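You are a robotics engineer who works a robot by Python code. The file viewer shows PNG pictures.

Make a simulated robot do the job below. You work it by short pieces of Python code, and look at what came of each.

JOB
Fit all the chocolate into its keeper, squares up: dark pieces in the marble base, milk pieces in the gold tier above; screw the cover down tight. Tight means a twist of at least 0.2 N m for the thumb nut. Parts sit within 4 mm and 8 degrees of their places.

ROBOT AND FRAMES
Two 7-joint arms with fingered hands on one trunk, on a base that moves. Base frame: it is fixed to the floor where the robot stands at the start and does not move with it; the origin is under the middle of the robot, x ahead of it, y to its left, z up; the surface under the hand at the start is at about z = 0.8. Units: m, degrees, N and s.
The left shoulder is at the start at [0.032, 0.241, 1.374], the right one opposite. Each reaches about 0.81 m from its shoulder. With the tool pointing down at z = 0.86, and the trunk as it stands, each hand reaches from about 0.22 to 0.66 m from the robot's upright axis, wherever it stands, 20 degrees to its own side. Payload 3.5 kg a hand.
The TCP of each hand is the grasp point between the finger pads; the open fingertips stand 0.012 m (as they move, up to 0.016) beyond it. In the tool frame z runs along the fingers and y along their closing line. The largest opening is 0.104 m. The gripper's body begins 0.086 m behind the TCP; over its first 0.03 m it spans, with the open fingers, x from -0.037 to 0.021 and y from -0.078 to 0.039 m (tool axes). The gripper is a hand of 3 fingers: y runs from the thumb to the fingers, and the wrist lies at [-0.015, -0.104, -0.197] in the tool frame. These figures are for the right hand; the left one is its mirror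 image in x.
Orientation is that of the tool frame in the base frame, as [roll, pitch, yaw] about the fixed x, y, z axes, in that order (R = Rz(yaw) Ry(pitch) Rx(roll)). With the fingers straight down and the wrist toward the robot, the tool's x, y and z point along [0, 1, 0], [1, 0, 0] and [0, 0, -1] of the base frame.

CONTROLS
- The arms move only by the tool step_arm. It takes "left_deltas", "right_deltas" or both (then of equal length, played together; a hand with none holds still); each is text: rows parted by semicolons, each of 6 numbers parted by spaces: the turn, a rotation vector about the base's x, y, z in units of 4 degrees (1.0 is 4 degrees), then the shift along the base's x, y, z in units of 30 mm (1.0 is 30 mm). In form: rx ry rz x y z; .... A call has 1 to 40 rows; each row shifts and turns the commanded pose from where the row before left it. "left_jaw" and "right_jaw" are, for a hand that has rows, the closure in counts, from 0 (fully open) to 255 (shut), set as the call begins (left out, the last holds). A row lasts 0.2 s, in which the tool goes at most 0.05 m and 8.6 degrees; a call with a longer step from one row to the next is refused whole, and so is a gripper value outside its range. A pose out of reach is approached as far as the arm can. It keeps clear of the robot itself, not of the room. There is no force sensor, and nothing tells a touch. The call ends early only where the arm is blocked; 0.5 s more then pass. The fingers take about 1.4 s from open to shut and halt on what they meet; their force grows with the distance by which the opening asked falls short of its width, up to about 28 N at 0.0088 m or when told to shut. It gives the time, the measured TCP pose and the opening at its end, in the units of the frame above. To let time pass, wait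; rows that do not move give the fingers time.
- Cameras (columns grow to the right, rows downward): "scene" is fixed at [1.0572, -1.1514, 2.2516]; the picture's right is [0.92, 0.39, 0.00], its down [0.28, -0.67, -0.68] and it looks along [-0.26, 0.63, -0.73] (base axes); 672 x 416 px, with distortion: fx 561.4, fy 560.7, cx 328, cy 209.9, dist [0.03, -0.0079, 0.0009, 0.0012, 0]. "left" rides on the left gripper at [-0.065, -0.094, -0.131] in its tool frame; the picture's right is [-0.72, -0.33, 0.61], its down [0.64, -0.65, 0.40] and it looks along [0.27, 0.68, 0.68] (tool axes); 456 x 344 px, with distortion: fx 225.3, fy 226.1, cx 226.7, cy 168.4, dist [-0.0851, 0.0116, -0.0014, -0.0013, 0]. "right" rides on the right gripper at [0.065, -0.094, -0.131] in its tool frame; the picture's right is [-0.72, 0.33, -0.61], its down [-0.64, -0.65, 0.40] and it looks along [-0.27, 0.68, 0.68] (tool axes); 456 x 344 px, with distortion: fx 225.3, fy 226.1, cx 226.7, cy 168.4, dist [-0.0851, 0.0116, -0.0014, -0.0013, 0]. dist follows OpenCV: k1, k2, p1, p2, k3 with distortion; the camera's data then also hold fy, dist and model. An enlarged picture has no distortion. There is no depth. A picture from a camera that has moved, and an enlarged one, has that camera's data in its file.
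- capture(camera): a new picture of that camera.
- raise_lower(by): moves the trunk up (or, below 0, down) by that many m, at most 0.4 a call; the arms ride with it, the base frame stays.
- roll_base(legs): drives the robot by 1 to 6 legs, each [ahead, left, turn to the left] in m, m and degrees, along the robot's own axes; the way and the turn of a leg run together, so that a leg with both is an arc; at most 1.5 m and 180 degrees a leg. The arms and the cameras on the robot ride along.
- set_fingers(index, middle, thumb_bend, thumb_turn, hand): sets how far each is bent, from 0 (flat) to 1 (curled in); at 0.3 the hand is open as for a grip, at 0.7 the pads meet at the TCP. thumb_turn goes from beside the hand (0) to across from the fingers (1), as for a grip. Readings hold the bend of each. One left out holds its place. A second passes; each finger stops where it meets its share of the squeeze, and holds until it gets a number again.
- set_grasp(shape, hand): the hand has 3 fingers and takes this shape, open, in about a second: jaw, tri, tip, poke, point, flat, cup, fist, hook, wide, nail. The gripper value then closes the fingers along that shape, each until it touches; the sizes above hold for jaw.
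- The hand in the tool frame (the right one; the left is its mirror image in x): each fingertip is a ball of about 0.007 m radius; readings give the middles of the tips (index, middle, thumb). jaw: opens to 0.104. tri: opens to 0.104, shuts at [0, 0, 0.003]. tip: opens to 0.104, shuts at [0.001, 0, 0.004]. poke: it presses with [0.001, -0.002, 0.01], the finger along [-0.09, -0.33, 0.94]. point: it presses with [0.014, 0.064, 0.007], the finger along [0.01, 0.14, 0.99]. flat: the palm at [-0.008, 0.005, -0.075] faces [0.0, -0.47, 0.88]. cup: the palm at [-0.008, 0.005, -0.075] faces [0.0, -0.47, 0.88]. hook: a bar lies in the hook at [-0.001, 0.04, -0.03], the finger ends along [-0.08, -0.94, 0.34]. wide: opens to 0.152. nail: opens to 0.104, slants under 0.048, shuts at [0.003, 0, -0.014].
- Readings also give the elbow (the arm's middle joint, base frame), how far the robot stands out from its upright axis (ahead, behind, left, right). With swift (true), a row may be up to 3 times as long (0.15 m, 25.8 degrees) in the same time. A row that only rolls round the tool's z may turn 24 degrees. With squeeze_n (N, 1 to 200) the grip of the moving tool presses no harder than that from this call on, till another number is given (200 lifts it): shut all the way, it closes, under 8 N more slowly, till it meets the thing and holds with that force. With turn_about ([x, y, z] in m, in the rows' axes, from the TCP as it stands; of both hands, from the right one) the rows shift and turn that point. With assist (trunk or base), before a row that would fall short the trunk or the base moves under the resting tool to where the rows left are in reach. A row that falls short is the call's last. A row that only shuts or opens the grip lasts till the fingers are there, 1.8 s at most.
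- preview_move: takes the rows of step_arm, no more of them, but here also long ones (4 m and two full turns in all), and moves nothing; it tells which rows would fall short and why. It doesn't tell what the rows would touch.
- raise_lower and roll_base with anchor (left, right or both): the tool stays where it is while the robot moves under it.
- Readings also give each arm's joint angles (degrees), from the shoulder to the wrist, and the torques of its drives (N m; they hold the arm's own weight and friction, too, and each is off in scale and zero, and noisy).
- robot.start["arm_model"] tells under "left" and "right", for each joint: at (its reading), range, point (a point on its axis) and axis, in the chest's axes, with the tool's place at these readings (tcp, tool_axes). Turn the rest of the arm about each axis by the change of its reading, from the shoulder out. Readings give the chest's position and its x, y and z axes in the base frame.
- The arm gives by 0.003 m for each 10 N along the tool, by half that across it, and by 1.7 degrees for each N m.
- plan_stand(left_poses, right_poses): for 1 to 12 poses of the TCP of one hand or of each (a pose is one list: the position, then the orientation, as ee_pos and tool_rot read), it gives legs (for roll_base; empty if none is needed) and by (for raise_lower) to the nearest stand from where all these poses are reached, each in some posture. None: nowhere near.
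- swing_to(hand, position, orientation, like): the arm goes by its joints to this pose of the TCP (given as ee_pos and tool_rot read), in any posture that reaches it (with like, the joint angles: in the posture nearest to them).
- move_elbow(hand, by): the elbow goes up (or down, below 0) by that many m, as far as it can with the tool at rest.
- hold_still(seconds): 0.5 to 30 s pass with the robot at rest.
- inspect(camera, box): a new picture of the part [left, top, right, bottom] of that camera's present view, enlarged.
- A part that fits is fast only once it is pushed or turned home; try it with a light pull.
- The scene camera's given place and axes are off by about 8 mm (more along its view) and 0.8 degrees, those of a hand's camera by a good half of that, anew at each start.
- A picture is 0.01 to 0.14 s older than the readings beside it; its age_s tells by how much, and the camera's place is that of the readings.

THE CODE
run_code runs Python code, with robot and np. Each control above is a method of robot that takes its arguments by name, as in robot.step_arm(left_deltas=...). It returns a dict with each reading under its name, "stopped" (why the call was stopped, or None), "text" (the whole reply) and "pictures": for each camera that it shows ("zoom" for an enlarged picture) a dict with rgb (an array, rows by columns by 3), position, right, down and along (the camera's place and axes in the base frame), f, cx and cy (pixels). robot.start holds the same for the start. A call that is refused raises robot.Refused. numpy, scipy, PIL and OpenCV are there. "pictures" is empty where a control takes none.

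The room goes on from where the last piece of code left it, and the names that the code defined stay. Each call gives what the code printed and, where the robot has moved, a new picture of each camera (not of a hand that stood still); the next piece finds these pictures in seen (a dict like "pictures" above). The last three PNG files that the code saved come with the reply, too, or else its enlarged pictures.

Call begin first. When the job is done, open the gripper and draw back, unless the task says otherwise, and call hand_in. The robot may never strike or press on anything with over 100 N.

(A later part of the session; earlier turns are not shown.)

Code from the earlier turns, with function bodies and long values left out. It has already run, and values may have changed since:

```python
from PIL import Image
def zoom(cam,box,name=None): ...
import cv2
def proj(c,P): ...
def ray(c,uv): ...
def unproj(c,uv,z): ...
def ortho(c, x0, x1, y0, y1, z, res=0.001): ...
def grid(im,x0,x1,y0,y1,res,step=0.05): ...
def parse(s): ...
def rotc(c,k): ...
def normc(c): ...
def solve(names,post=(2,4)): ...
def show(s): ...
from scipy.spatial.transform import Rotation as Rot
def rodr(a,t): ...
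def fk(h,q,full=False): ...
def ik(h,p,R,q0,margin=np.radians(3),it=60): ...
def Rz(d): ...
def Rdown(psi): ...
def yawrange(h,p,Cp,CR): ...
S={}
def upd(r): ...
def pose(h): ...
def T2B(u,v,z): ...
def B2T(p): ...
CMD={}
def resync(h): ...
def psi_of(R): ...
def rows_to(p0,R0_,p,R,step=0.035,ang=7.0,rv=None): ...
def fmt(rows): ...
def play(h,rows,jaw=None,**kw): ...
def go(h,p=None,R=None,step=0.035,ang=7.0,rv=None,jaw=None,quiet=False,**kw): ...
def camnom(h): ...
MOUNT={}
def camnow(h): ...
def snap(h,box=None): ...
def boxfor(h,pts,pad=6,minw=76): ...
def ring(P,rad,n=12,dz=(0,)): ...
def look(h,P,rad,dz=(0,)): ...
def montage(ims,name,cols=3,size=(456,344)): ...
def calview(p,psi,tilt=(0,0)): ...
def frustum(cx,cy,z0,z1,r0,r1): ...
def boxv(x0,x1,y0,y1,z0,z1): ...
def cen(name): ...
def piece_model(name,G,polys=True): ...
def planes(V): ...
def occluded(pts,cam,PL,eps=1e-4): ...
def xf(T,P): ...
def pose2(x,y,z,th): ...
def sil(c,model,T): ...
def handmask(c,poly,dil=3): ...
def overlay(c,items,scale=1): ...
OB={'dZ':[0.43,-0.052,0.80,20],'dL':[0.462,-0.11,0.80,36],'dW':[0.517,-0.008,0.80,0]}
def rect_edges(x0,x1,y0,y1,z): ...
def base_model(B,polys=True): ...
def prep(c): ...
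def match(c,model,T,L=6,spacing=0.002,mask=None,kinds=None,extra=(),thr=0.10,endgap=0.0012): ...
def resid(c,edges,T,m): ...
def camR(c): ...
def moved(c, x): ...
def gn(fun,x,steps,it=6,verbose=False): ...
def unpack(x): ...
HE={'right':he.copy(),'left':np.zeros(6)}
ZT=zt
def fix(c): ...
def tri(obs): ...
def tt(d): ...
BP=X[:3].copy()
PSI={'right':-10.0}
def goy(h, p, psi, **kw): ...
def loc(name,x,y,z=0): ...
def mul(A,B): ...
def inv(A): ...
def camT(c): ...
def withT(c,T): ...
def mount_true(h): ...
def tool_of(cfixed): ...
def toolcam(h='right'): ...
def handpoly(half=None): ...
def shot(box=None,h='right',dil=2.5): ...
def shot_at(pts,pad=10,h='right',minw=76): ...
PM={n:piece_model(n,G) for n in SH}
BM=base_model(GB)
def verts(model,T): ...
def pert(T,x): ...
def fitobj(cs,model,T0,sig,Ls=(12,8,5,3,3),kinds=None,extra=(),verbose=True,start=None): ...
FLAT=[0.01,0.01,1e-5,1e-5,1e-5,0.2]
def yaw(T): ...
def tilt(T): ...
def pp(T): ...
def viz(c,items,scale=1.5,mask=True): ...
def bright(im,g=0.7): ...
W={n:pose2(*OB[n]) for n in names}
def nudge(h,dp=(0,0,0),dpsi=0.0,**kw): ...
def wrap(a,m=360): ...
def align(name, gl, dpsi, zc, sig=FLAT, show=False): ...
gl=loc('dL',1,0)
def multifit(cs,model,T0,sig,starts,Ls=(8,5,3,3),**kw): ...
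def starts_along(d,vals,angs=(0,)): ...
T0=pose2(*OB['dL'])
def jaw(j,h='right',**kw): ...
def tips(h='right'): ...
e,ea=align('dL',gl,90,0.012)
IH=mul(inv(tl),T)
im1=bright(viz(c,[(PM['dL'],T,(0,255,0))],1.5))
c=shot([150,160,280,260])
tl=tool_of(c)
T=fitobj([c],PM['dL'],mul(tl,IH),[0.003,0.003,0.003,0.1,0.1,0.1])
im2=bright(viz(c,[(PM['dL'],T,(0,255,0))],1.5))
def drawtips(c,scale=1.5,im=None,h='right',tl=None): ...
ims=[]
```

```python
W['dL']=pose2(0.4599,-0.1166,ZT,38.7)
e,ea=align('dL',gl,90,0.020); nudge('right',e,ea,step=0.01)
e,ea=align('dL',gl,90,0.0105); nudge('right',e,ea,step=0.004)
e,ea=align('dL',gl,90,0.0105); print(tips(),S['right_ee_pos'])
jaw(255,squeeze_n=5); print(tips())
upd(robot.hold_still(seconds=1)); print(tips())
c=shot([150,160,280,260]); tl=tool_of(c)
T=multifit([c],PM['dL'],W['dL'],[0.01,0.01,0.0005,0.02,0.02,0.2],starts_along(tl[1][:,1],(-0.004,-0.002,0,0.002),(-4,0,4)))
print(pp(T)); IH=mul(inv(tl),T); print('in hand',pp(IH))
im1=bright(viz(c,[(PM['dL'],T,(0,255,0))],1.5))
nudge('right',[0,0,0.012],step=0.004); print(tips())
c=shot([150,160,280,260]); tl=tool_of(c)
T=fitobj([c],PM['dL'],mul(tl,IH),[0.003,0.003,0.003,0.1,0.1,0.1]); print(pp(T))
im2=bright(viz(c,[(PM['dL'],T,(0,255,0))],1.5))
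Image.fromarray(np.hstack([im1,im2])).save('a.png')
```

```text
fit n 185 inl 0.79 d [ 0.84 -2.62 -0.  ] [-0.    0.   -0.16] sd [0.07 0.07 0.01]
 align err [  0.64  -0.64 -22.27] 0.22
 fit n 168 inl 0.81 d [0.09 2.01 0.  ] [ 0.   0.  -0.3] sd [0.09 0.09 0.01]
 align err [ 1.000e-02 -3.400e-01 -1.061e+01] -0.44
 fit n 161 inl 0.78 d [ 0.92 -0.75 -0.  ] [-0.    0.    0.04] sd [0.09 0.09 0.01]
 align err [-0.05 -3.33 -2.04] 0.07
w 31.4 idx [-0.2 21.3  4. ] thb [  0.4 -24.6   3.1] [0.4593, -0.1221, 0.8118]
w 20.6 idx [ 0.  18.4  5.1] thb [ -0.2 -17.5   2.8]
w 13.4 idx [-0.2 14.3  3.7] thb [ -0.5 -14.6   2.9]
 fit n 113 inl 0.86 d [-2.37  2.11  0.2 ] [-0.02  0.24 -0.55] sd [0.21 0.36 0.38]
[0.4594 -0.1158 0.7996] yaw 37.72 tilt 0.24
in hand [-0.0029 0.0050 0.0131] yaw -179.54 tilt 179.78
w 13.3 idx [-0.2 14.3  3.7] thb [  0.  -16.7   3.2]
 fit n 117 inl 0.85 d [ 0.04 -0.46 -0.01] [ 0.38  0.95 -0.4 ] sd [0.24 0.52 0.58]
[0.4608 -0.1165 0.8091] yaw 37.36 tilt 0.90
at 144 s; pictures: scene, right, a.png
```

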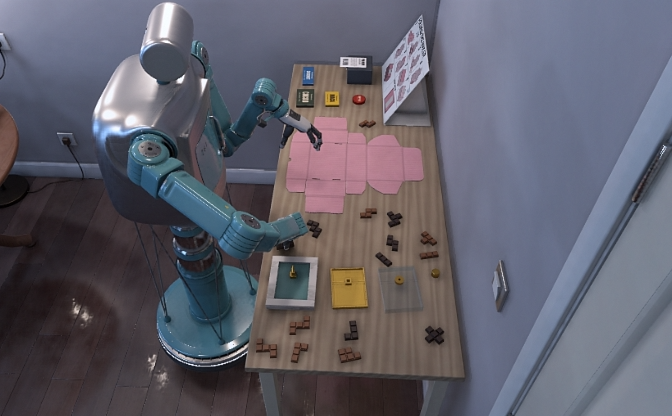

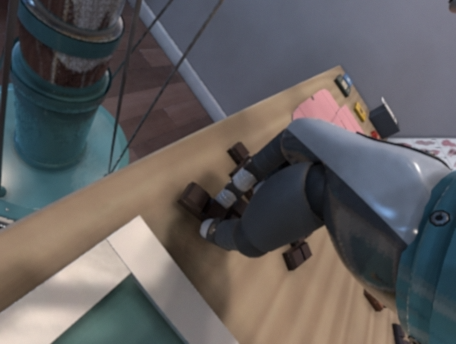

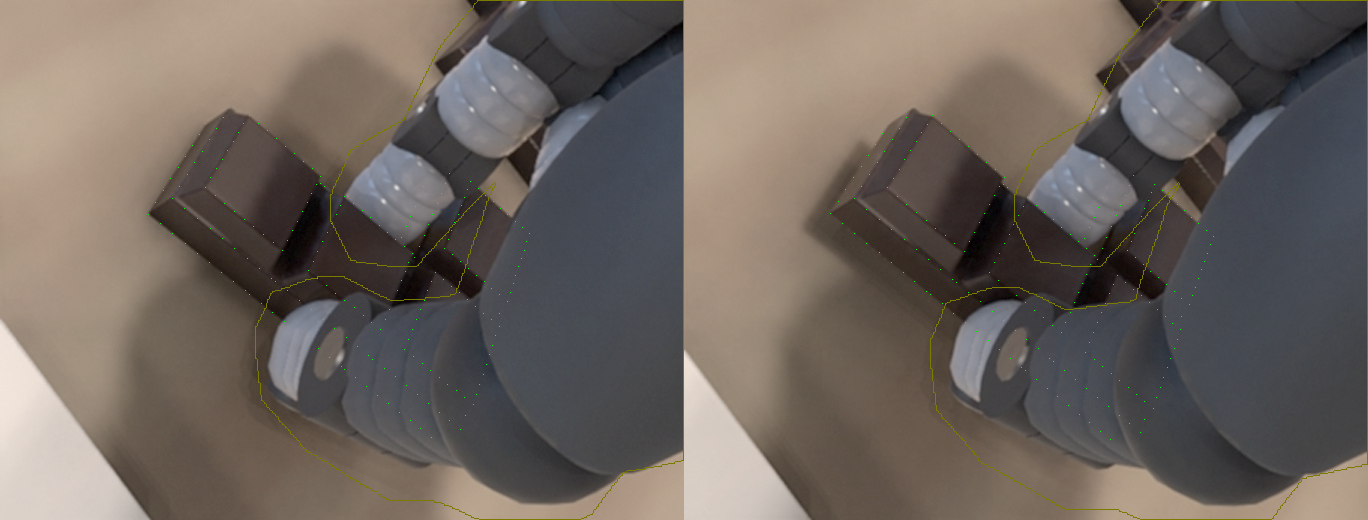

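```python
def inhand(name,IH,sig=(0.002,0.002,0.001,0.05,0.05,0.1),box=None,Ls=(8,5,3,3),extra=()):
    tl0=pose('right'); c=shot_at(verts(PM[name],mul(tl0,IH))) if box is None else shot(box); tl=tool_of(c)
    T=fitobj([c],PM[name],mul(tl,IH),sig,Ls=Ls,extra=extra); return mul(inv(tl),T),c,T
IH=mul(inv(tl),T)
upd(robot.hold_still(seconds=3)); print(tips())
IH2,c,T=inhand('dL',IH); print(pp(IH2))
p,R=CMD['right']; go('right',p+[0,0,0.02],step=0.008)
goy('right',[0.56,-0.08,0.845],40,step=0.02)
IH2,c,T=inhand('dL',IH); print(pp(IH2),tips())
PSI['left']=20.
def lookpose(h,target,campos,roll=0):
    # tool pose that puts the camera at campos looking at target, as near as can be to fingers-down
    t,Rm=MOUNT[h]; d=np.asarray(target,float)-campos; d/=np.linalg.norm(d)
    a=Rm[:,2]; az=np.degrees(np.arctan2(d[1],d[0])); a0=Rdown(0)@a; R=Rdown(az-np.degrees(np.arctan2(a0[1],a0[0])))
    a1=R@a; ax=np.cross(a1,d); R=cv2.Rodrigues(ax/np.linalg.norm(ax)*np.arcsin(np.linalg.norm(ax)))[0]@R
    return campos-R@t,R
tp=CMD['right'][0]
p,R=lookpose('left',tp+[0,0,0.04],tp+0.30*np.array([np.cos(np.radians(135)),np.sin(np.radians(135)),0])+[0,0,0.07])
print(p,Rot.from_matrix(R).as_euler('xyz',degrees=True))
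resync('left')
print(robot.preview_move(left_deltas=fmt(rows_to(*CMD['left'],p,R)))['text'])
```

```text
w 13.3 idx [-0.2 14.3  3.7] thb [  0.  -16.7   3.2]
 fit n 117 inl 0.88 d [ 0.03 -0.11  0.16] [0.03 0.07 0.01] sd [0.2  0.42 0.45]
[-0.0026 0.0045 0.0130] yaw -179.17 tilt 178.83
right err mm [-1.   1.4 -1.9] deg [-0.08 -0.06 -0.01] q [78.5, 34.5, -119.6, 94.2, 116.6, -32.0, -73.7] w 0.0133
right err mm [-0.3  0.6 -0.9] deg [-0.09 -0.21 -0.1 ] q [32.4, 28.1, -58.3, 99.4, 15.3, -61.9, 40.4] w 0.0148
 fit n 113 inl 0.93 d [-0.12  0.62  0.2 ] [ 1.73 -0.46 -2.37] sd [0.45 0.22 0.48]
[-0.0021 0.0050 0.0130] yaw -176.81 tilt 177.13 w 14.8 idx [-0.2 14.3  3.7] thb [  0.9 -15.4   2.9]
[0.48465238 0.03235057 0.8770334 ] [145.00304127 -12.70274791  27.56378863]
every row is in reach
left fingertips at the last pose, as now bent (base frame): [[0.495, -0.016, 0.907], [0.51, -0.01, 0.911], [0.468, 0.079, 0.844]]
at 152 s; pictures: scene, right, 195_zoom.png, 198_zoom.png
```

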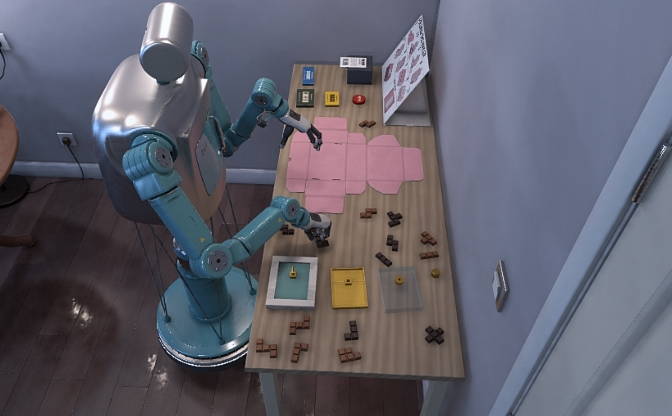

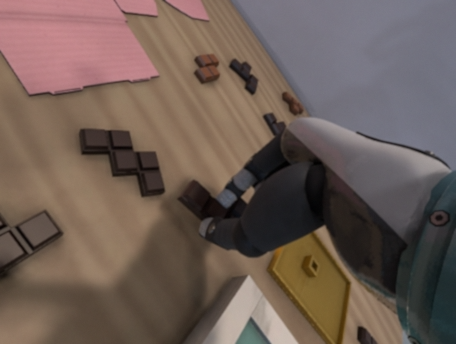

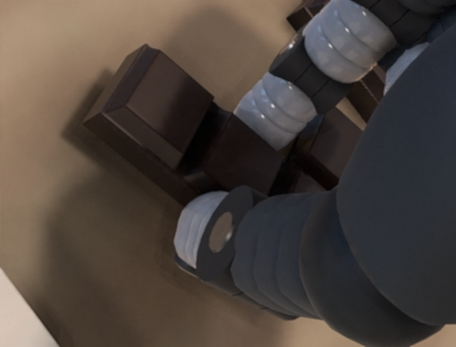

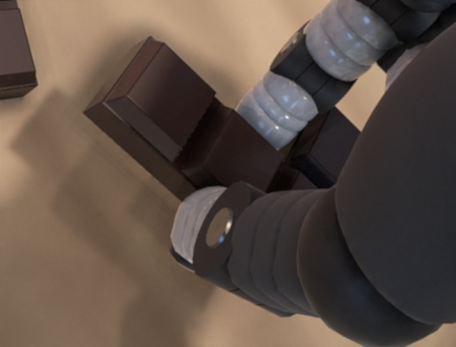

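```python
upd(robot.set_grasp(shape='fist',hand='left'))
p,R=lookpose('left',tp+[0,0,0.0],tp+0.33*np.array([np.cos(np.radians(133)),np.sin(np.radians(133)),0])+[0,0,0.085])
print(p)
go('left',p+[0,0,0.08],R); go('left',p,R)
print(S['left_fingertips'],S['left_elbow'])
c=look('left',tp+[0,0,0.005],0.04,dz=(-0.02,0.03)); 
im=drawtips(c,2,tl=pose('right')); Image.fromarray(im).save('a.png')
```

```text
[0.46290501 0.06248688 0.86707459]
left err mm [-1.3  1.   0.5] deg [-0.08  0.03  0.09] q [19.2, 27.0, -23.5, 101.6, 84.5, -66.1, -70.6] w 0.0
left err mm [-0.   1.5  3.4] deg [-0.13 -0.1   0.07] q [16.9, 22.9, -24.9, 87.8, 86.4, -62.9, -86.0] w 0.0
[[-0.0053, -0.0049, -0.0581], [0.0087, -0.0071, -0.0577], [-0.0205, 0.0183, -0.0182]] [0.103, 0.223, 1.0198]
at 159 s; pictures: scene, left, a.png
```

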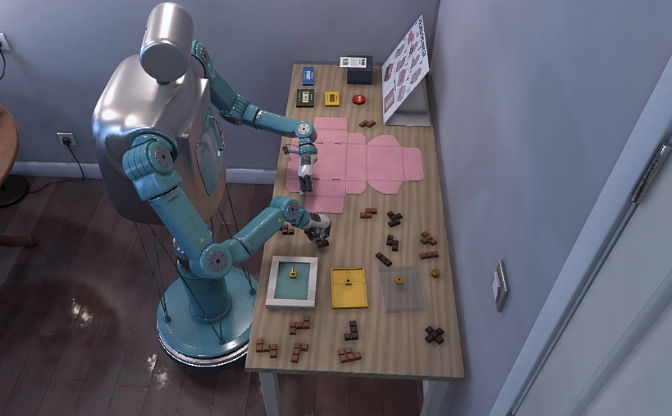

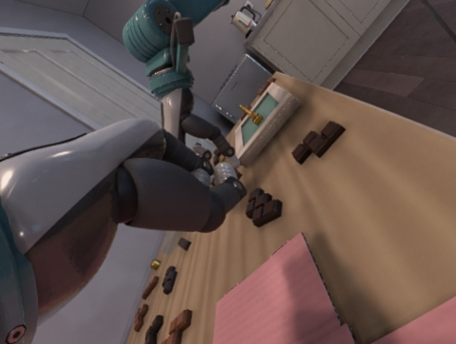

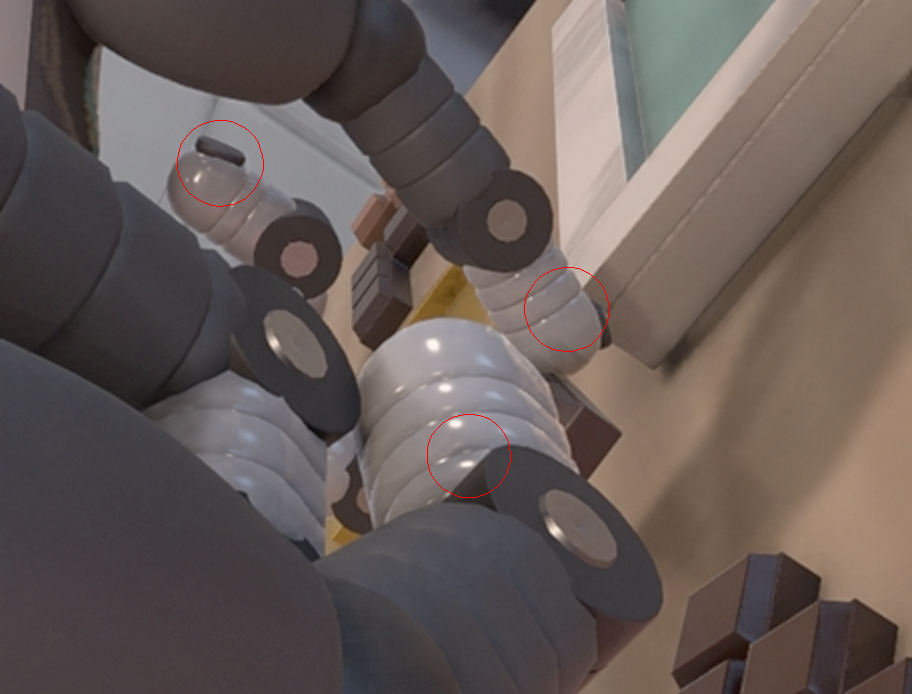

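```python
def lookpose(h,target,campos,px=None,dyaw=0):
    t,Rm=MOUNT[h]; d=np.asarray(target,float)-campos; d/=np.linalg.norm(d)
    a=Rm[:,2] if px is None else Rm@(np.array([(px[0]-226.7)/225.3,(px[1]-168.4)/226,1])); a=a/np.linalg.norm(a)
    az=np.degrees(np.arctan2(d[1],d[0])); a0=Rdown(0)@a; R=Rdown(az+dyaw-np.degrees(np.arctan2(a0[1],a0[0])))
    a1=R@a; ax=np.cross(a1,d); R=cv2.Rodrigues(ax/np.linalg.norm(ax)*np.arcsin(np.linalg.norm(ax)))[0]@R
    return campos-R@t,R
def upright(c,target,halfw,size=(640,420)):
    d=np.asarray(target)-c['position']; D=np.linalg.norm(d); d/=D; r=np.cross(d,[0,0,1.]); r/=np.linalg.norm(r); dn=np.cross(d,r)
    f=size[0]/2*D/halfw; v=dict(position=c['position'],right=r,down=dn,along=d,f=f,cx=size[0]/2,cy=size[1]/2,cam=c['cam'])
    uu,vv=np.meshgrid(np.arange(size[0]),np.arange(size[1])); P=c['position']+ray(v,np.stack([uu,vv],-1).astype(float))
    uv=proj(c,P).astype(np.float32); v['rgb']=cv2.remap(c['rgb'],uv[...,0],uv[...,1],cv2.INTER_CUBIC); return v
cp=tp+0.33*np.array([np.cos(np.radians(133)),np.sin(np.radians(133)),0])+[0,0,0.075]
p,R=lookpose('left',tp,cp,px=(270,120)); print(p,Rot.from_matrix(R).as_euler('xyz',degrees=True))
print(robot.preview_move(left_deltas=fmt(rows_to(*CMD['left'],p,R)))['text'])
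go('left',p,R)
c=look('left',tp+[0,0,0.005],0.04,dz=(-0.02,0.03)); 
im=drawtips(upright(c,tp,0.045,(900,600)),1,tl=pose('right')); Image.fromarray(im).save('a.png')
```

```text
[0.48270333 0.09921383 0.85356626] [149.84163288   0.24439372  43.42060433]
every row is in reach
left fingertips at the last pose, as now bent (base frame): [[0.455, 0.122, 0.902], [0.464, 0.133, 0.901], [0.472, 0.083, 0.88]]
left err mm [0.4 2.2 2.8] deg [-0.14  0.08 -0.02] q [13.1, 21.5, -18.4, 83.8, 87.4, -54.0, -76.6] w 0.0
at 160 s; pictures: scene, left, a.png
```

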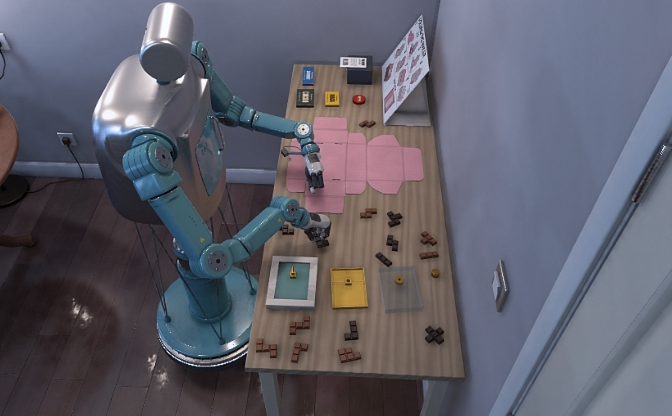

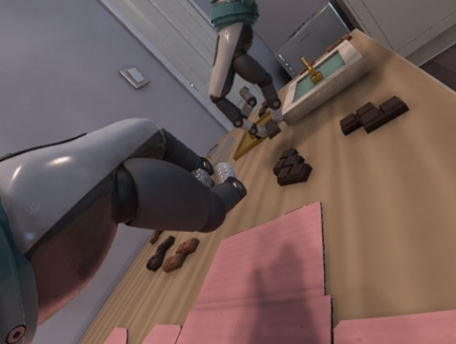

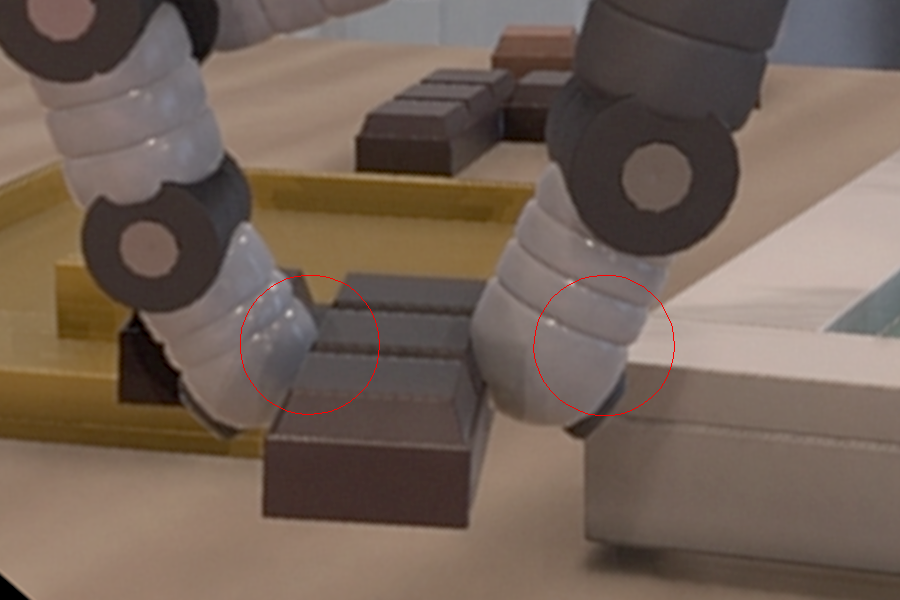

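```python
def fitcam(cs,objs,sig=(0.001,0.003),Ls=(8,5,3,3),verbose=True,extra=(),x0=None):
    # objs: (model,T,kinds)
    x=np.zeros(6) if x0 is None else np.array(x0,float); sg=np.repeat(sig,3)
    for L in Ls:
        MM=[]
        for c in cs:
            cm=moved(c,x); H,Wd=c['rgb'].shape[:2]
            for i,(mod,T,kinds) in enumerate(objs):
                V=verts(mod,T)
                if ((V-cm['position'])@cm['along']).min()<0.02: continue
                uv=proj(cm,V)
                if uv[:,0].max()<0 or uv[:,0].min()>Wd or uv[:,1].max()<0 or uv[:,1].min()>H: continue
                ex=[(o[0],o[1]) for j,o in enumerate(objs) if j!=i and np.linalg.norm(o[1][0]-T[0])<0.13]+list(extra)
                m=match(cm,mod,T,L=L,mask=c.get('mask'),kinds=kinds,spacing=0.002,extra=ex)
                if m is not None and len(m['idx']): MM.append((c,mod,T,m))
        def fun(x):
            cc={id(c):moved(c,x) for c in cs}
            r=np.concatenate([resid(cc[id(c)],mod['edges'],T,m)*m['w'] for c,mod,T,m in MM]); return np.r_[r,2*x/sg],len(r)
        gn.c=max(0.7,L/4); x=gn(fun,x,np.array([1e-5]*3+[1e-4]*3),it=2)
    rr=np.concatenate([resid(moved(c,x),mod['edges'],T,m) for c,mod,T,m in MM]); tot=sum(m[3]['tot'] for m in MM)
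    fitcam.q=(np.abs(rr)<1).sum()/tot; fitcam.n=tot
    if verbose: print(' cam',cs[0]['cam'],'n',tot,'inl %.2f'%fitcam.q,(x[:3]*1000).round(2),np.degrees(x[3:]).round(2))
    return x
BT=pose2(BP[0],BP[1],ZT,BP[2])
BK=(0,1,4,6)
objs=[(BM,BT,(0,1,3)),(PM['dW'],W['dW'],(0,1)),(PM['dZ'],W['dZ'],(0,1))]
cs=[shot_at(verts(m,T),h='left') for m,T,k in objs]
x=fitcam(cs,objs,sig=(0.005,0.01),Ls=(25,18,12,8,5,3,3))
montage([bright(overlay(moved(c,x),[(m,T,(0,255,0)) for m,T,k in objs])) for c in cs],'a.png')
```

```text
cam left n 726 inl 0.89 [ 2.23 -2.15 -1.18] [0.19 0.2  0.26]
at 160 s; pictures: a.png
```

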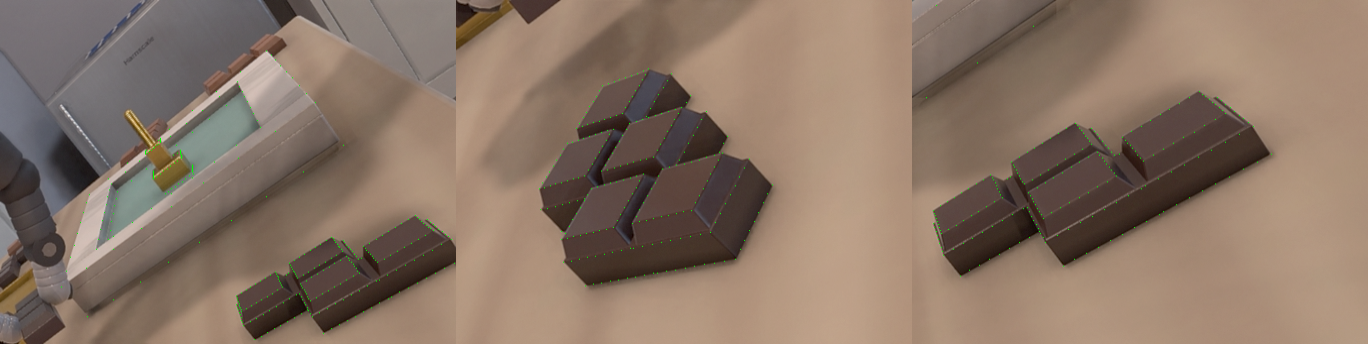

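```python
HE['left']=x.copy()
_sph=np.array([[np.cos(a)*np.cos(b),np.sin(a)*np.cos(b),np.sin(b)] for a in np.arange(6)*np.pi/3 for b in (-0.6,0.6)]+[[0,0,1],[0,0,-1]])*1.12
def fingers_model(grow=0.001):
    ft=np.array(S['right_fingertips']); P=[]
    def cap(a,ra,b,rb): P.append(np.vstack([a+_sph*(ra+grow),b+_sph*(rb+grow)]))
    sh=S['right_shape']
    for k in ((0,1) if sh!='tip' else (0,)):
        i=ft[k]; j1=i+[0,.0105,-.012]; j2=i+[0,.019,-.037]; cap(i,.007,j1,.008); cap(j1,.008,j2,.009); cap(j2,.009,np.array([0,.035,-.08]),.012)
    t=ft[2]; j1=t+[0,-.011,-.017]; j2=t+[0,-.015,-.04]; cap(t,.007,j1,.0085); cap(j1,.0085,j2,.0105); cap(j2,.012,np.array([0,-.04,-.09]),.018)
    return dict(polys=P)
def both(name,T0,sig=(0.002,0.002,0.002,0.06,0.06,0.1),Ls=(8,5,3,3),show=None,useR=True):
    V=verts(PM[name],T0); cl=shot_at(V,h='left'); cr=shot_at(V); tl=tool_of(cr); ex=[(fingers_model(),tl)]
    Tl=fitobj([cl],PM[name],T0,sig,Ls=Ls,extra=ex); Tr=fitobj([cr],PM[name],T0,sig,Ls=Ls)
    print('  L',pp(Tl),'\n  R',pp(Tr))
    return Tl,Tr,cl,cr
nudge('right',[0.015,0,-0.023],step=0.008)
tl=pose('right')
Tl,Tr,cl,cr=both('dL',mul(tl,IH2))
ims=[bright(viz(cl,[(PM['dL'],Tl,(0,255,0))],1)),bright(viz(cr,[(PM['dL'],Tr,(0,255,0))],1))]
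print(tips())
jaw(190); print(tips())
T0=pose2(Tl[0][0],Tl[0][1],ZT,yaw(Tl))
Tl2,Tr2,cl,cr=both('dL',T0,sig=FLAT,Ls=(14,10,8,5,3,3))
ims+=[bright(viz(cl,[(PM['dL'],Tl2,(0,255,0))],1)),bright(viz(cr,[(PM['dL'],Tr2,(0,255,0))],1))]
montage(ims,'a.png',2)
```

```text
fit n 200 inl 0.82 d [0.34 0.71 0.21] [-0.5  -0.    1.51] sd [1.03 1.05 0.45]
 fit n 107 inl 0.77 d [0.4  0.12 0.7 ] [ 0.08 -0.2   1.36] sd [0.58 0.26 0.57]
  L [0.5791 -0.0772 0.8076] yaw -51.58 tilt 2.47 
  R [0.5791 -0.0778 0.8081] yaw -51.71 tilt 3.07
w 14.8 idx [-0.2 14.3  3.7] thb [  1.5 -15.2   3. ]
w 26.8 idx [ 0.  20.   3.8] thb [  0.  -21.2   2.9]
 fit n 268 inl 0.78 d [-0.96  0.17  0.  ] [0.   0.   1.61] sd [0.15 0.18 0.01]
 fit n 157 inl 0.81 d [-0.37 -0.41  0.  ] [0.   0.   1.66] sd [0.08 0.09 0.01]
  L [0.5781 -0.0771 0.7994] yaw -49.97 tilt 0.00 
  R [0.5787 -0.0776 0.7994] yaw -49.92 tilt 0.00
at 162 s; pictures: scene, right, a.png
```

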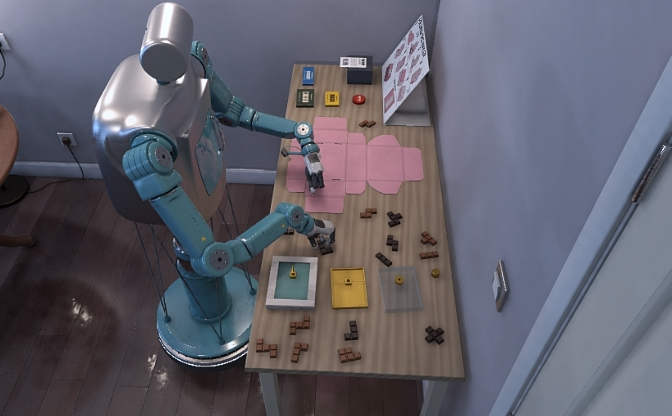

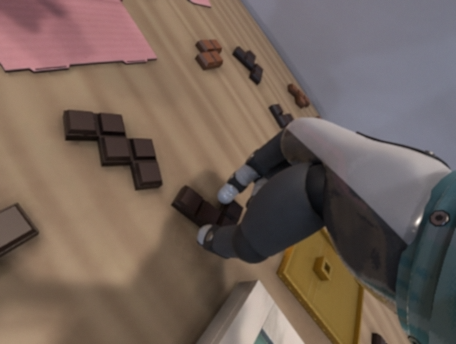

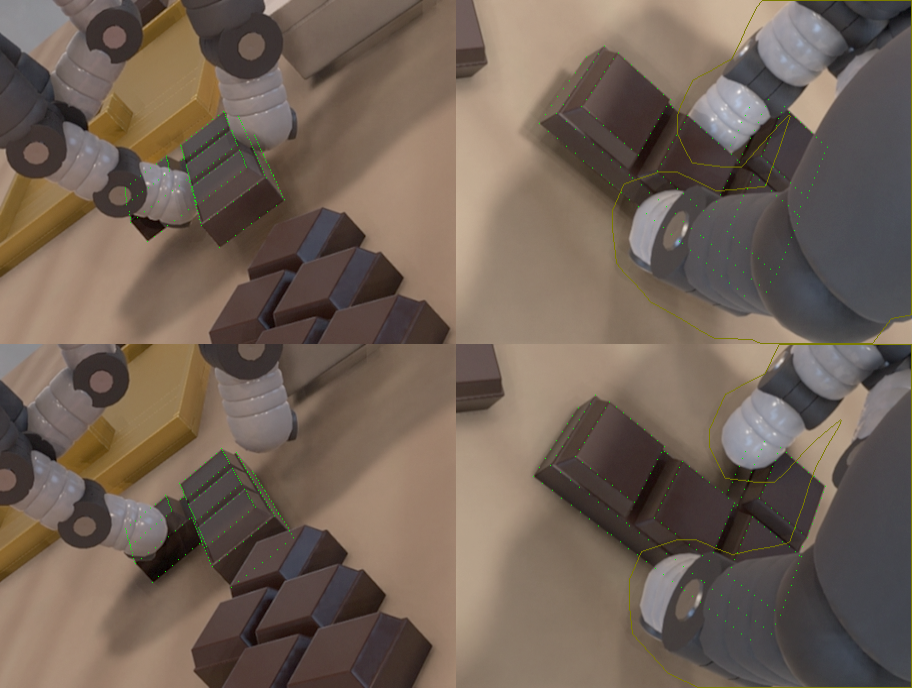

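```python
W['dL']=pose2(0.5784,-0.0773,ZT,-49.95)
nudge('right',[0,0,0.008],step=0.008)
def meas(objs):
    cs=[shot_at(verts(m,T)) for m,T,k in objs]; cs=[c for c in cs if c is not None]
    x=fitcam(cs,objs,verbose=False,Ls=(8,4,3)); return tool_of(moved(cs[0],x)),tool_of(cs[0])
objs=[(PM[n],W[n],(0,1)) for n in ('dL','dW')]
prev,_=meas(objs)
for d in ([0,0,0],[.5,0,0],[.5,0,0],[-.5,0,0],[-.5,0,0],[0,.5,0],[0,.5,0],[0,-1,0],[0,0,1],[0,0,-.5],[0,0,-.5],[0,0,-1],[0,0,-3],[0,0,4]):
    nudge('right',np.array(d)/1000); t,raw=meas(objs)
    print(d,'moved',((t[0]-prev[0])*1000).round(2),Rot.from_matrix(t[1]@prev[1].T).as_rotvec(degrees=True).round(2),'cmd err',((t[0]-CMD['right'][0])*1000).round(2),'raw-fit',((raw[0]-t[0])*1000).round(2),round(fitcam.q,2),S['clock']); prev=t
Image.fromarray(np.zeros((8,8,3),np.uint8)).save('a.png')
```

```text
[0, 0, 0] moved [ 0.02  0.08 -0.09] [0.01 0.03 0.01] cmd err [-0.71  0.9  -1.49] raw-fit [-1.24 -0.73  1.06] 0.74 163.5
[0.5, 0, 0] moved [ 1.21 -0.57 -0.07] [ 0.1  -0.1   0.02] cmd err [-0.    0.33 -1.56] raw-fit [-1.44 -0.64  0.54] 0.73 164.0
[0.5, 0, 0] moved [ 0.16 -0.03  0.08] [ 0.02 -0.01 -0.  ] cmd err [-0.34  0.3  -1.48] raw-fit [-1.57 -0.69  0.49] 0.74 164.3
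[-0.5, 0, 0] moved [-0.38  0.88 -0.01] [-0.    0.01  0.01] cmd err [-0.22  1.19 -1.49] raw-fit [-1.44 -0.24  0.66] 0.74 164.9
[-0.5, 0, 0] moved [-0.8  -0.15  0.11] [-0.07  0.04  0.01] cmd err [-0.52  1.03 -1.37] raw-fit [0.22 0.33 1.38] 0.74 165.4
[0, 0.5, 0] moved [-0.04 -0.17 -0.1 ] [-0.01  0.01 -0.02] cmd err [-0.56  0.36 -1.47] raw-fit [0.34 0.37 1.35] 0.73 165.7
[0, 0.5, 0] moved [ 0.37  0.65 -0.16] [ 0.   -0.01  0.01] cmd err [-0.19  0.51 -1.62] raw-fit [-0.51 -0.96  0.83] 0.74 166.3
[0, -1, 0] moved [ 0.08 -0.74 -0.15] [-0.01 -0.09 -0.08] cmd err [-0.1   0.77 -1.77] raw-fit [-1.42  0.16 -0.15] 0.71 166.9
[0, 0, 1] moved [-0.13 -0.04  1.07] [0.08 0.07 0.09] cmd err [-0.23  0.73 -1.7 ] raw-fit [-0.51 -0.78  1.17] 0.75 167.4
[0, 0, -0.5] moved [ 0.15 -0.07  0.07] [-0.01  0.   -0.02] cmd err [-0.08  0.66 -1.13] raw-fit [-0.45 -0.75  1.21] 0.74 167.7
[0, 0, -0.5] moved [ 0.24 -0.08 -1.02] [-0.17  0.03 -0.07] cmd err [ 0.16  0.57 -1.65] raw-fit [-0.01  0.36  1.08] 0.74 168.2
[0, 0, -1] moved [-0.02 -0.05 -1.05] [ 0.09 -0.01  0.04] cmd err [ 0.14  0.52 -1.7 ] raw-fit [-0.43  0.25  1.02] 0.75 168.7
[0, 0, -3] moved [ 0.12  0.38 -2.5 ] [ 0.08 -0.    0.04] cmd err [ 0.25  0.9  -1.2 ] raw-fit [-0.35 -0.66 -0.08] 0.74 169.3
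[0, 0, 4] moved [ 0.17 -1.2   4.07] [-0.1  -0.03 -0.08] cmd err [ 0.42 -0.3  -1.13] raw-fit [ 0.04 -0.34  2.05] 0.72 169.8
at 170 s; pictures: scene, right, a.png
```

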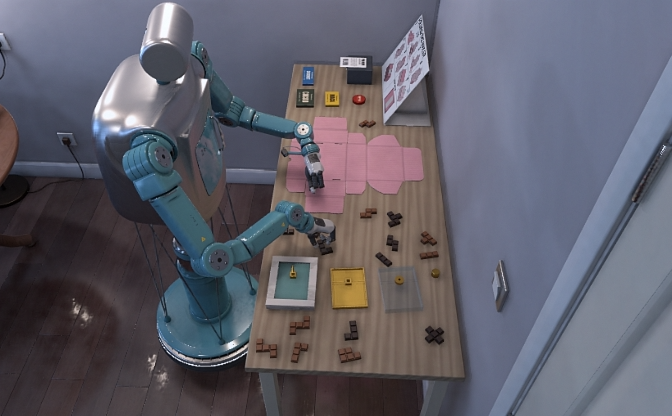

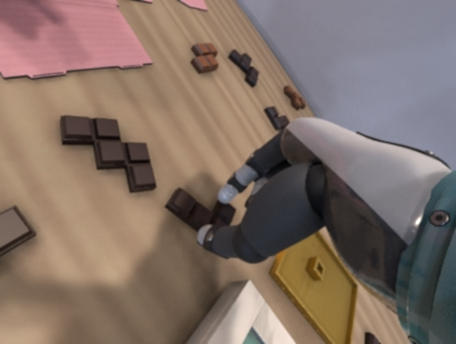

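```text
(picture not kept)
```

```python
def tips(h='right'): 
    f=np.array(S[h+'_fingertips'])*1000; return 'w %.1f idx %s mid %s thb %s'%(S[h+'_width']*1000,f[0],f[1],f[2])
def trial(shape,gx,zc,sq,jopen,jrel,drop=0.008):
    nudge('right',[0,0,ZT+0.05-CMD['right'][0][2]])
    upd(robot.set_grasp(shape=shape,hand='right')); jaw(jopen,squeeze_n=200); upd(robot.hold_still(seconds=0.5))
    gl=loc('dL',gx,0)
    e,ea=align('dL',gl,90,zc+0.008); nudge('right',e,ea,step=0.01)
    e,ea=align('dL',gl,90,zc); nudge('right',e,ea,step=0.004)
    e,ea=align('dL',gl,90,zc); print(tips())
    jaw(255,squeeze_n=sq); upd(robot.hold_still(seconds=1.0)); print(tips())
    Tl,Tr,cl,cr=both('dL',W['dL'],Ls=(16,12,8,5,3,3),sig=(0.004,0.004,0.001,0.03,0.03,0.1)); ims=[bright(upright(cl,Tl[0],0.045,(456,344))['rgb'])]
    IH=mul(inv(tool_of(cr)),Tr)
    nudge('right',[0,0,0.02],step=0.006); nudge('right',[0.02,0,0],20); nudge('right',[-0.02,0,0],-20); nudge('right',[0,0,drop-0.02],step=0.006); print(tips())
    Tl,Tr,cl,cr=both('dL',mul(pose('right'),IH),Ls=(12,8,5,3,3)); ims+=[bright(upright(cl,Tl[0],0.045,(456,344))['rgb']),bright(viz(cr,[(PM['dL'],Tr,(0,255,0))],1))]
    jaw(jrel); print(tips())
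    Tl2,Tr2,cl,cr=both('dL',pose2(Tr[0][0],Tr[0][1],ZT,yaw(Tr)),sig=FLAT,Ls=(14,10,8,5,3,3)); W['dL']=Tr2
    return ims
ims=trial('tri',0.55,0.0125,6,175,190)
montage(ims,'a.png')
```

```text
fit n 220 inl 0.66 d [ 2.43 -0.5   0.  ] [-0.  -0.  -0.1] sd [0.08 0.07 0.01]
 align err [ -7.87  10.6  -31.02] -0.05
 fit n 120 inl 0.42 d [-2.1  -0.73 -0.  ] [0.   0.   0.38] sd [0.17 0.19 0.01]
 align err [ 0.17 -1.41 -5.43] 0.47
 fit n 120 inl 0.69 d [-0.32  0.85  0.  ] [ 0.    0.   -0.02] sd [0.13 0.15 0.01]
 align err [-0.64  0.02 -1.42] -0.08
w 32.1 idx [ 9.6 23.2  3.8] mid [-9.1 23.2  4.3] thb [ -0.7 -24.    3.3]
w 13.0 idx [ 9.1 12.2  4.3] mid [-8.6 12.5  3.6] thb [ -0.4 -16.9   2.8]
 fit n 173 inl 0.83 d [-0.77  0.47  0.32] [ 0.87 -0.73  2.5 ] sd [1.32 1.38 0.62]
 fit n 81 inl 0.77 d [-0.81 -0.43  0.46] [0.27 0.35 2.64] sd [0.61 0.3  0.66]
  L [0.5776 -0.0772 0.7997] yaw -47.19 tilt 1.14 
  R [0.5776 -0.0781 0.7999] yaw -47.05 tilt 0.44
w 13.3 idx [ 9.1 12.2  4.3] mid [-8.6 12.5  3.6] thb [ -0.4 -16.9   2.8]
 fit n 174 inl 0.88 d [-0.6   0.17  1.39] [ 1.8  -1.07 -0.31] sd [1.08 1.13 0.49]
 fit n 86 inl 0.76 d [-0.26 -1.07  1.37] [ 2.   -1.09  0.21] sd [0.76 0.33 0.84]
  L [0.5783 -0.0776 0.8054] yaw -47.32 tilt 1.95 
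  R [0.5786 -0.0789 0.8054] yaw -46.80 tilt 2.15
w 25.6 idx [ 8.7 21.   4.1] mid [-9.4 19.6  4.5] thb [  0.3 -21.6   2.7]
 fit n 220 inl 0.80 d [-0.64  2.16  0.  ] [0.   0.   2.46] sd [0.18 0.18 0.01]
 fit n 131 inl 0.75 d [-0.4  1.2  0. ] [0.   0.   2.61] sd [0.12 0.14 0.01]
  L [0.5780 -0.0767 0.7994] yaw -44.34 tilt 0.00 
  R [0.5782 -0.0777 0.7994] yaw -44.19 tilt 0.00
at 184 s; pictures: scene, right, a.png
```

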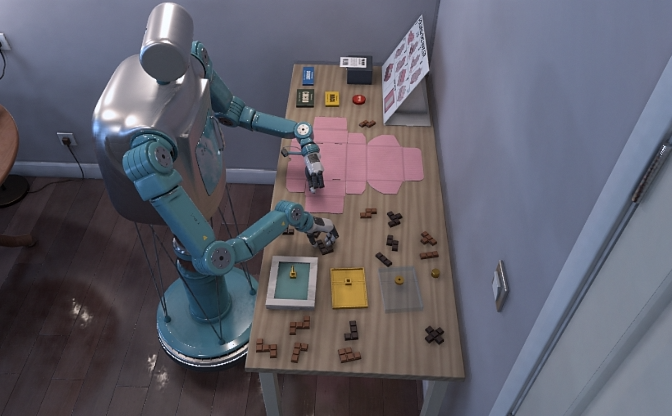

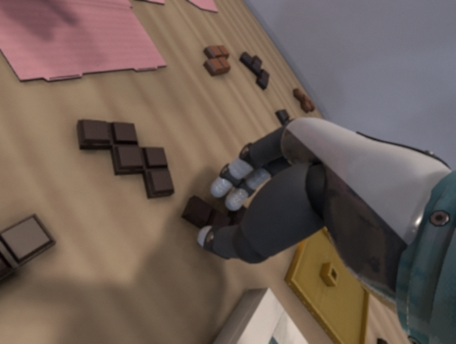

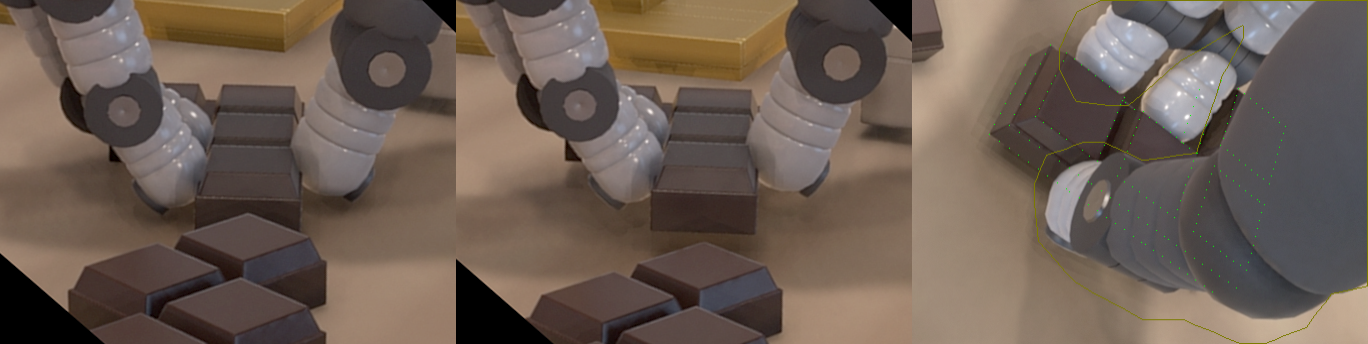

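```python
import io,contextlib
def quiet(f,*a,**k):
    with contextlib.redirect_stdout(io.StringIO()): return f(*a,**k)
def trial(shape,gx,gy,zc,sq,jopen,jrel,drop=0.009,sq2=None):
    nudge('right',[0,0,ZT+0.04-CMD['right'][0][2]])
    if S['right_shape']!=shape: upd(robot.set_grasp(shape=shape,hand='right'))
    jaw(jopen,squeeze_n=200); upd(robot.hold_still(seconds=0.5))
    gl=loc('dL',gx,gy)
    e,ea=quiet(align,'dL',gl,90,zc+0.008); nudge('right',e,ea,step=0.01)
    e,ea=quiet(align,'dL',gl,90,zc); nudge('right',e,ea,step=0.004)
    jaw(255,squeeze_n=sq); upd(robot.hold_still(seconds=1.5)); print(tips())
    Tl,Tr,cl,cr=quiet(both,'dL',W['dL'],Ls=(16,12,8,5,3,3),sig=(0.004,0.004,0.001,0.03,0.03,0.1))
    IH=mul(inv(tool_of(cr)),Tr); print(' IH',pp(IH))
    nudge('right',[0,0,0.02],step=0.006); nudge('right',[0.02,0,0],20); nudge('right',[-0.02,0,0],-20); nudge('right',[0,0,drop-0.02],step=0.006); print(tips())
    if sq2: jaw(255,squeeze_n=sq2); upd(robot.hold_still(seconds=0.5)); print(tips())
    Tl,Tr,cl,cr=quiet(both,'dL',mul(pose('right'),IH),Ls=(12,8,5,3,3)); ims=[bright(upright(cl,Tl[0],0.045,(456,344))['rgb'])]
    print(' IH',pp(mul(inv(tool_of(cr)),Tr)),'z',round(Tl[0][2]-ZT,4),round(Tr[0][2]-ZT,4),round(fitobj.q,2))
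    jaw(jrel)
    Tl2,Tr2,cl,cr=quiet(both,'dL',pose2(Tr[0][0],Tr[0][1],ZT,yaw(Tr)),sig=FLAT,Ls=(14,10,8,5,3,3)); W['dL']=Tr2
    Rt=tool_of(cr)[1]
    print(' release shift (tool xy) L',((Tl2[0]-Tl[0])@Rt*1000)[:2].round(2),round(yaw(Tl2)-yaw(Tl),2),'R',((Tr2[0]-Tr[0])@Rt*1000)[:2].round(2),round(yaw(Tr2)-yaw(Tr),2))
    return ims
ims=trial('tip',1.0,0,0.013,3,180,190)
ims+=trial('tip',1.0,0,0.015,3,180,190)
ims+=trial('tip',1.0,0,0.013,5,180,190,sq2=1.5)
montage(ims,'a.png')
```

```text
w 14.4 idx [-0.7 13.3  3.7] mid [ -8.9  -2.5 -53.7] thb [  0.8 -17.7   2.9]
 IH [-0.0045 0.0030 0.0129] yaw 179.16 tilt 178.48
w 14.5 idx [-0.7 13.3  3.7] mid [ -8.9  -2.5 -53.7] thb [  1.  -17.1   3.4]
 IH [-0.0037 0.0031 0.0130] yaw -179.95 tilt 175.80 z 0.0079 0.0077 0.75
 release shift (tool xy) L [ 1.68 -0.12] 1.16 R [1.77 0.66] 1.42
w 12.8 idx [-0.3 14.   3.5] mid [ -8.   -3.8 -53.3] thb [ -0.1 -15.4   2.9]
 IH [-0.0050 0.0038 0.0140] yaw 179.52 tilt 179.15
w 12.9 idx [-0.3 14.   3.5] mid [ -8.   -3.8 -53.3] thb [ -0.1 -15.4   2.9]
 IH [-0.0044 0.0037 0.0145] yaw -179.20 tilt 176.15 z 0.0082 0.0092 0.77
 release shift (tool xy) L [ 2.58 -1.04] -3.64 R [ 1.18 -0.64] -3.48
w 8.1 idx [ 0.3 14.4  5.4] mid [ -7.8  -2.8 -57.3] thb [  0.  -15.7   3.5]
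 IH [-0.0042 0.0040 0.0140] yaw -179.70 tilt 179.59
w 8.1 idx [-0.6 13.2  5.3] mid [ -7.8  -2.8 -57.3] thb [  0.  -15.7   3.5]
w 10.7 idx [ 0.1 12.8  4.9] mid [ -9.1  -3.8 -52.1] thb [ -0.2 -17.    3.4]
 IH [-0.0035 0.0035 0.0136] yaw -179.70 tilt 176.09 z 0.0068 0.0073 0.71
 release shift (tool xy) L [-1.13 -0.25] 0.76 R [-0.37  0.16] 0.74
at 222 s; pictures: scene, right, a.png
```

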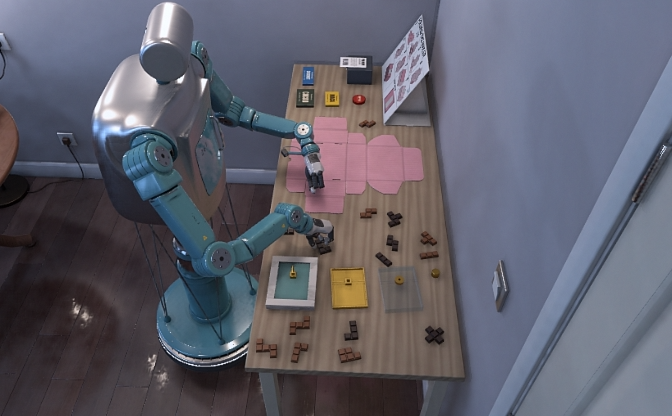

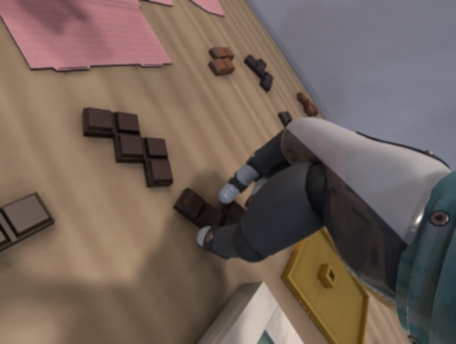

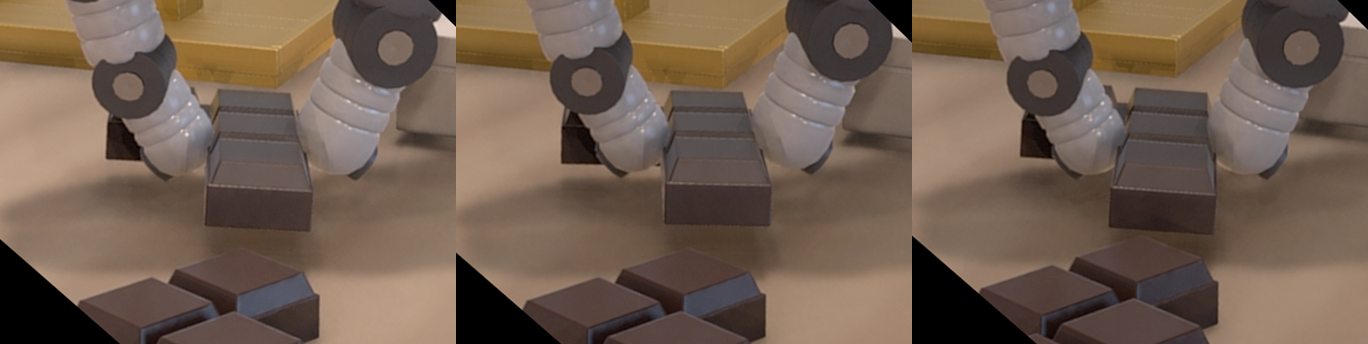

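```python
nudge('right',[0,0,0.10]); goy('right',T2B(0.50,-0.33,0.98),20)
p,R=CMD['left']; go('left',p+[0,0,0.12],R)
go('left',T2B(0.42,0.10,1.05),Rdown(0))
def trunk(by):
    a={h:pose(h) for h in CMD}
    r=upd(robot.raise_lower(by=by))
    for h in CMD: resync(h)
    cr=np.array(S['chest axes']).T
    print('stopped',r['stopped'],'chest T',B2T(S['chest position']).round(3),'bow',np.degrees(np.arcsin(-cr[2,0])).round(1),S['trunk travel left (down, up)'],S['stands out'],S['right_ee_pos'],S['left_ee_pos'],S['right_elbow'],S['left_elbow'])
    return r
trunk(-0.06)
nudge('right',[0,0,0.06]); go('left',CMD['left'][0]+[0,0,0.06])
trunk(-0.06)
z=zoom('scene',[60,0,340,380],'a.png')
```

```text
right err mm [ 0.1  0.4 -1.5] deg [ 0.01 -0.32 -0.2 ] q [40.6, 36.0, -51.1, 120.3, 21.1, -90.6, 57.2] w 0.0251
left err mm [0.8 2.7 1. ] deg [ 0.   -0.06 -0.02] q [16.6, 27.8, -17.0, 104.4, 80.2, -58.7, -51.1] w 0.0
left err mm [-0.3  0.6  1.3] deg [-0.   0.1  0.4] q [11.4, 46.7, 0.4, 138.7, 50.6, -92.2, 18.5] w 0.0
stopped None chest T [ 0.078 -0.173  1.234] bow 6.0 [-0.329, 0.425] [0.505, 0.24, 0.58, 0.43] [0.5821, -0.1397, 0.9192] [0.3596, 0.2391, 0.9931] [0.3984, -0.4199, 0.9892] [0.0178, 0.3612, 1.0872]
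left err mm [ 0.1  2.3 -0.8] deg [-0.1  0.1 -0. ] q [24.0, 63.5, -2.7, 141.9, 65.9, -88.8, 30.7] w 0.0
stopped None chest T [ 0.094 -0.173  1.174] bow 8.8 [-0.269, 0.485] [0.505, 0.24, 0.604, 0.382] [0.5817, -0.1395, 0.92] [0.3622, 0.2405, 0.9868] [0.4147, -0.3684, 0.9165] [0.0334, 0.3917, 1.0986]
at 232 s; pictures: scene, right, left, a.png
```

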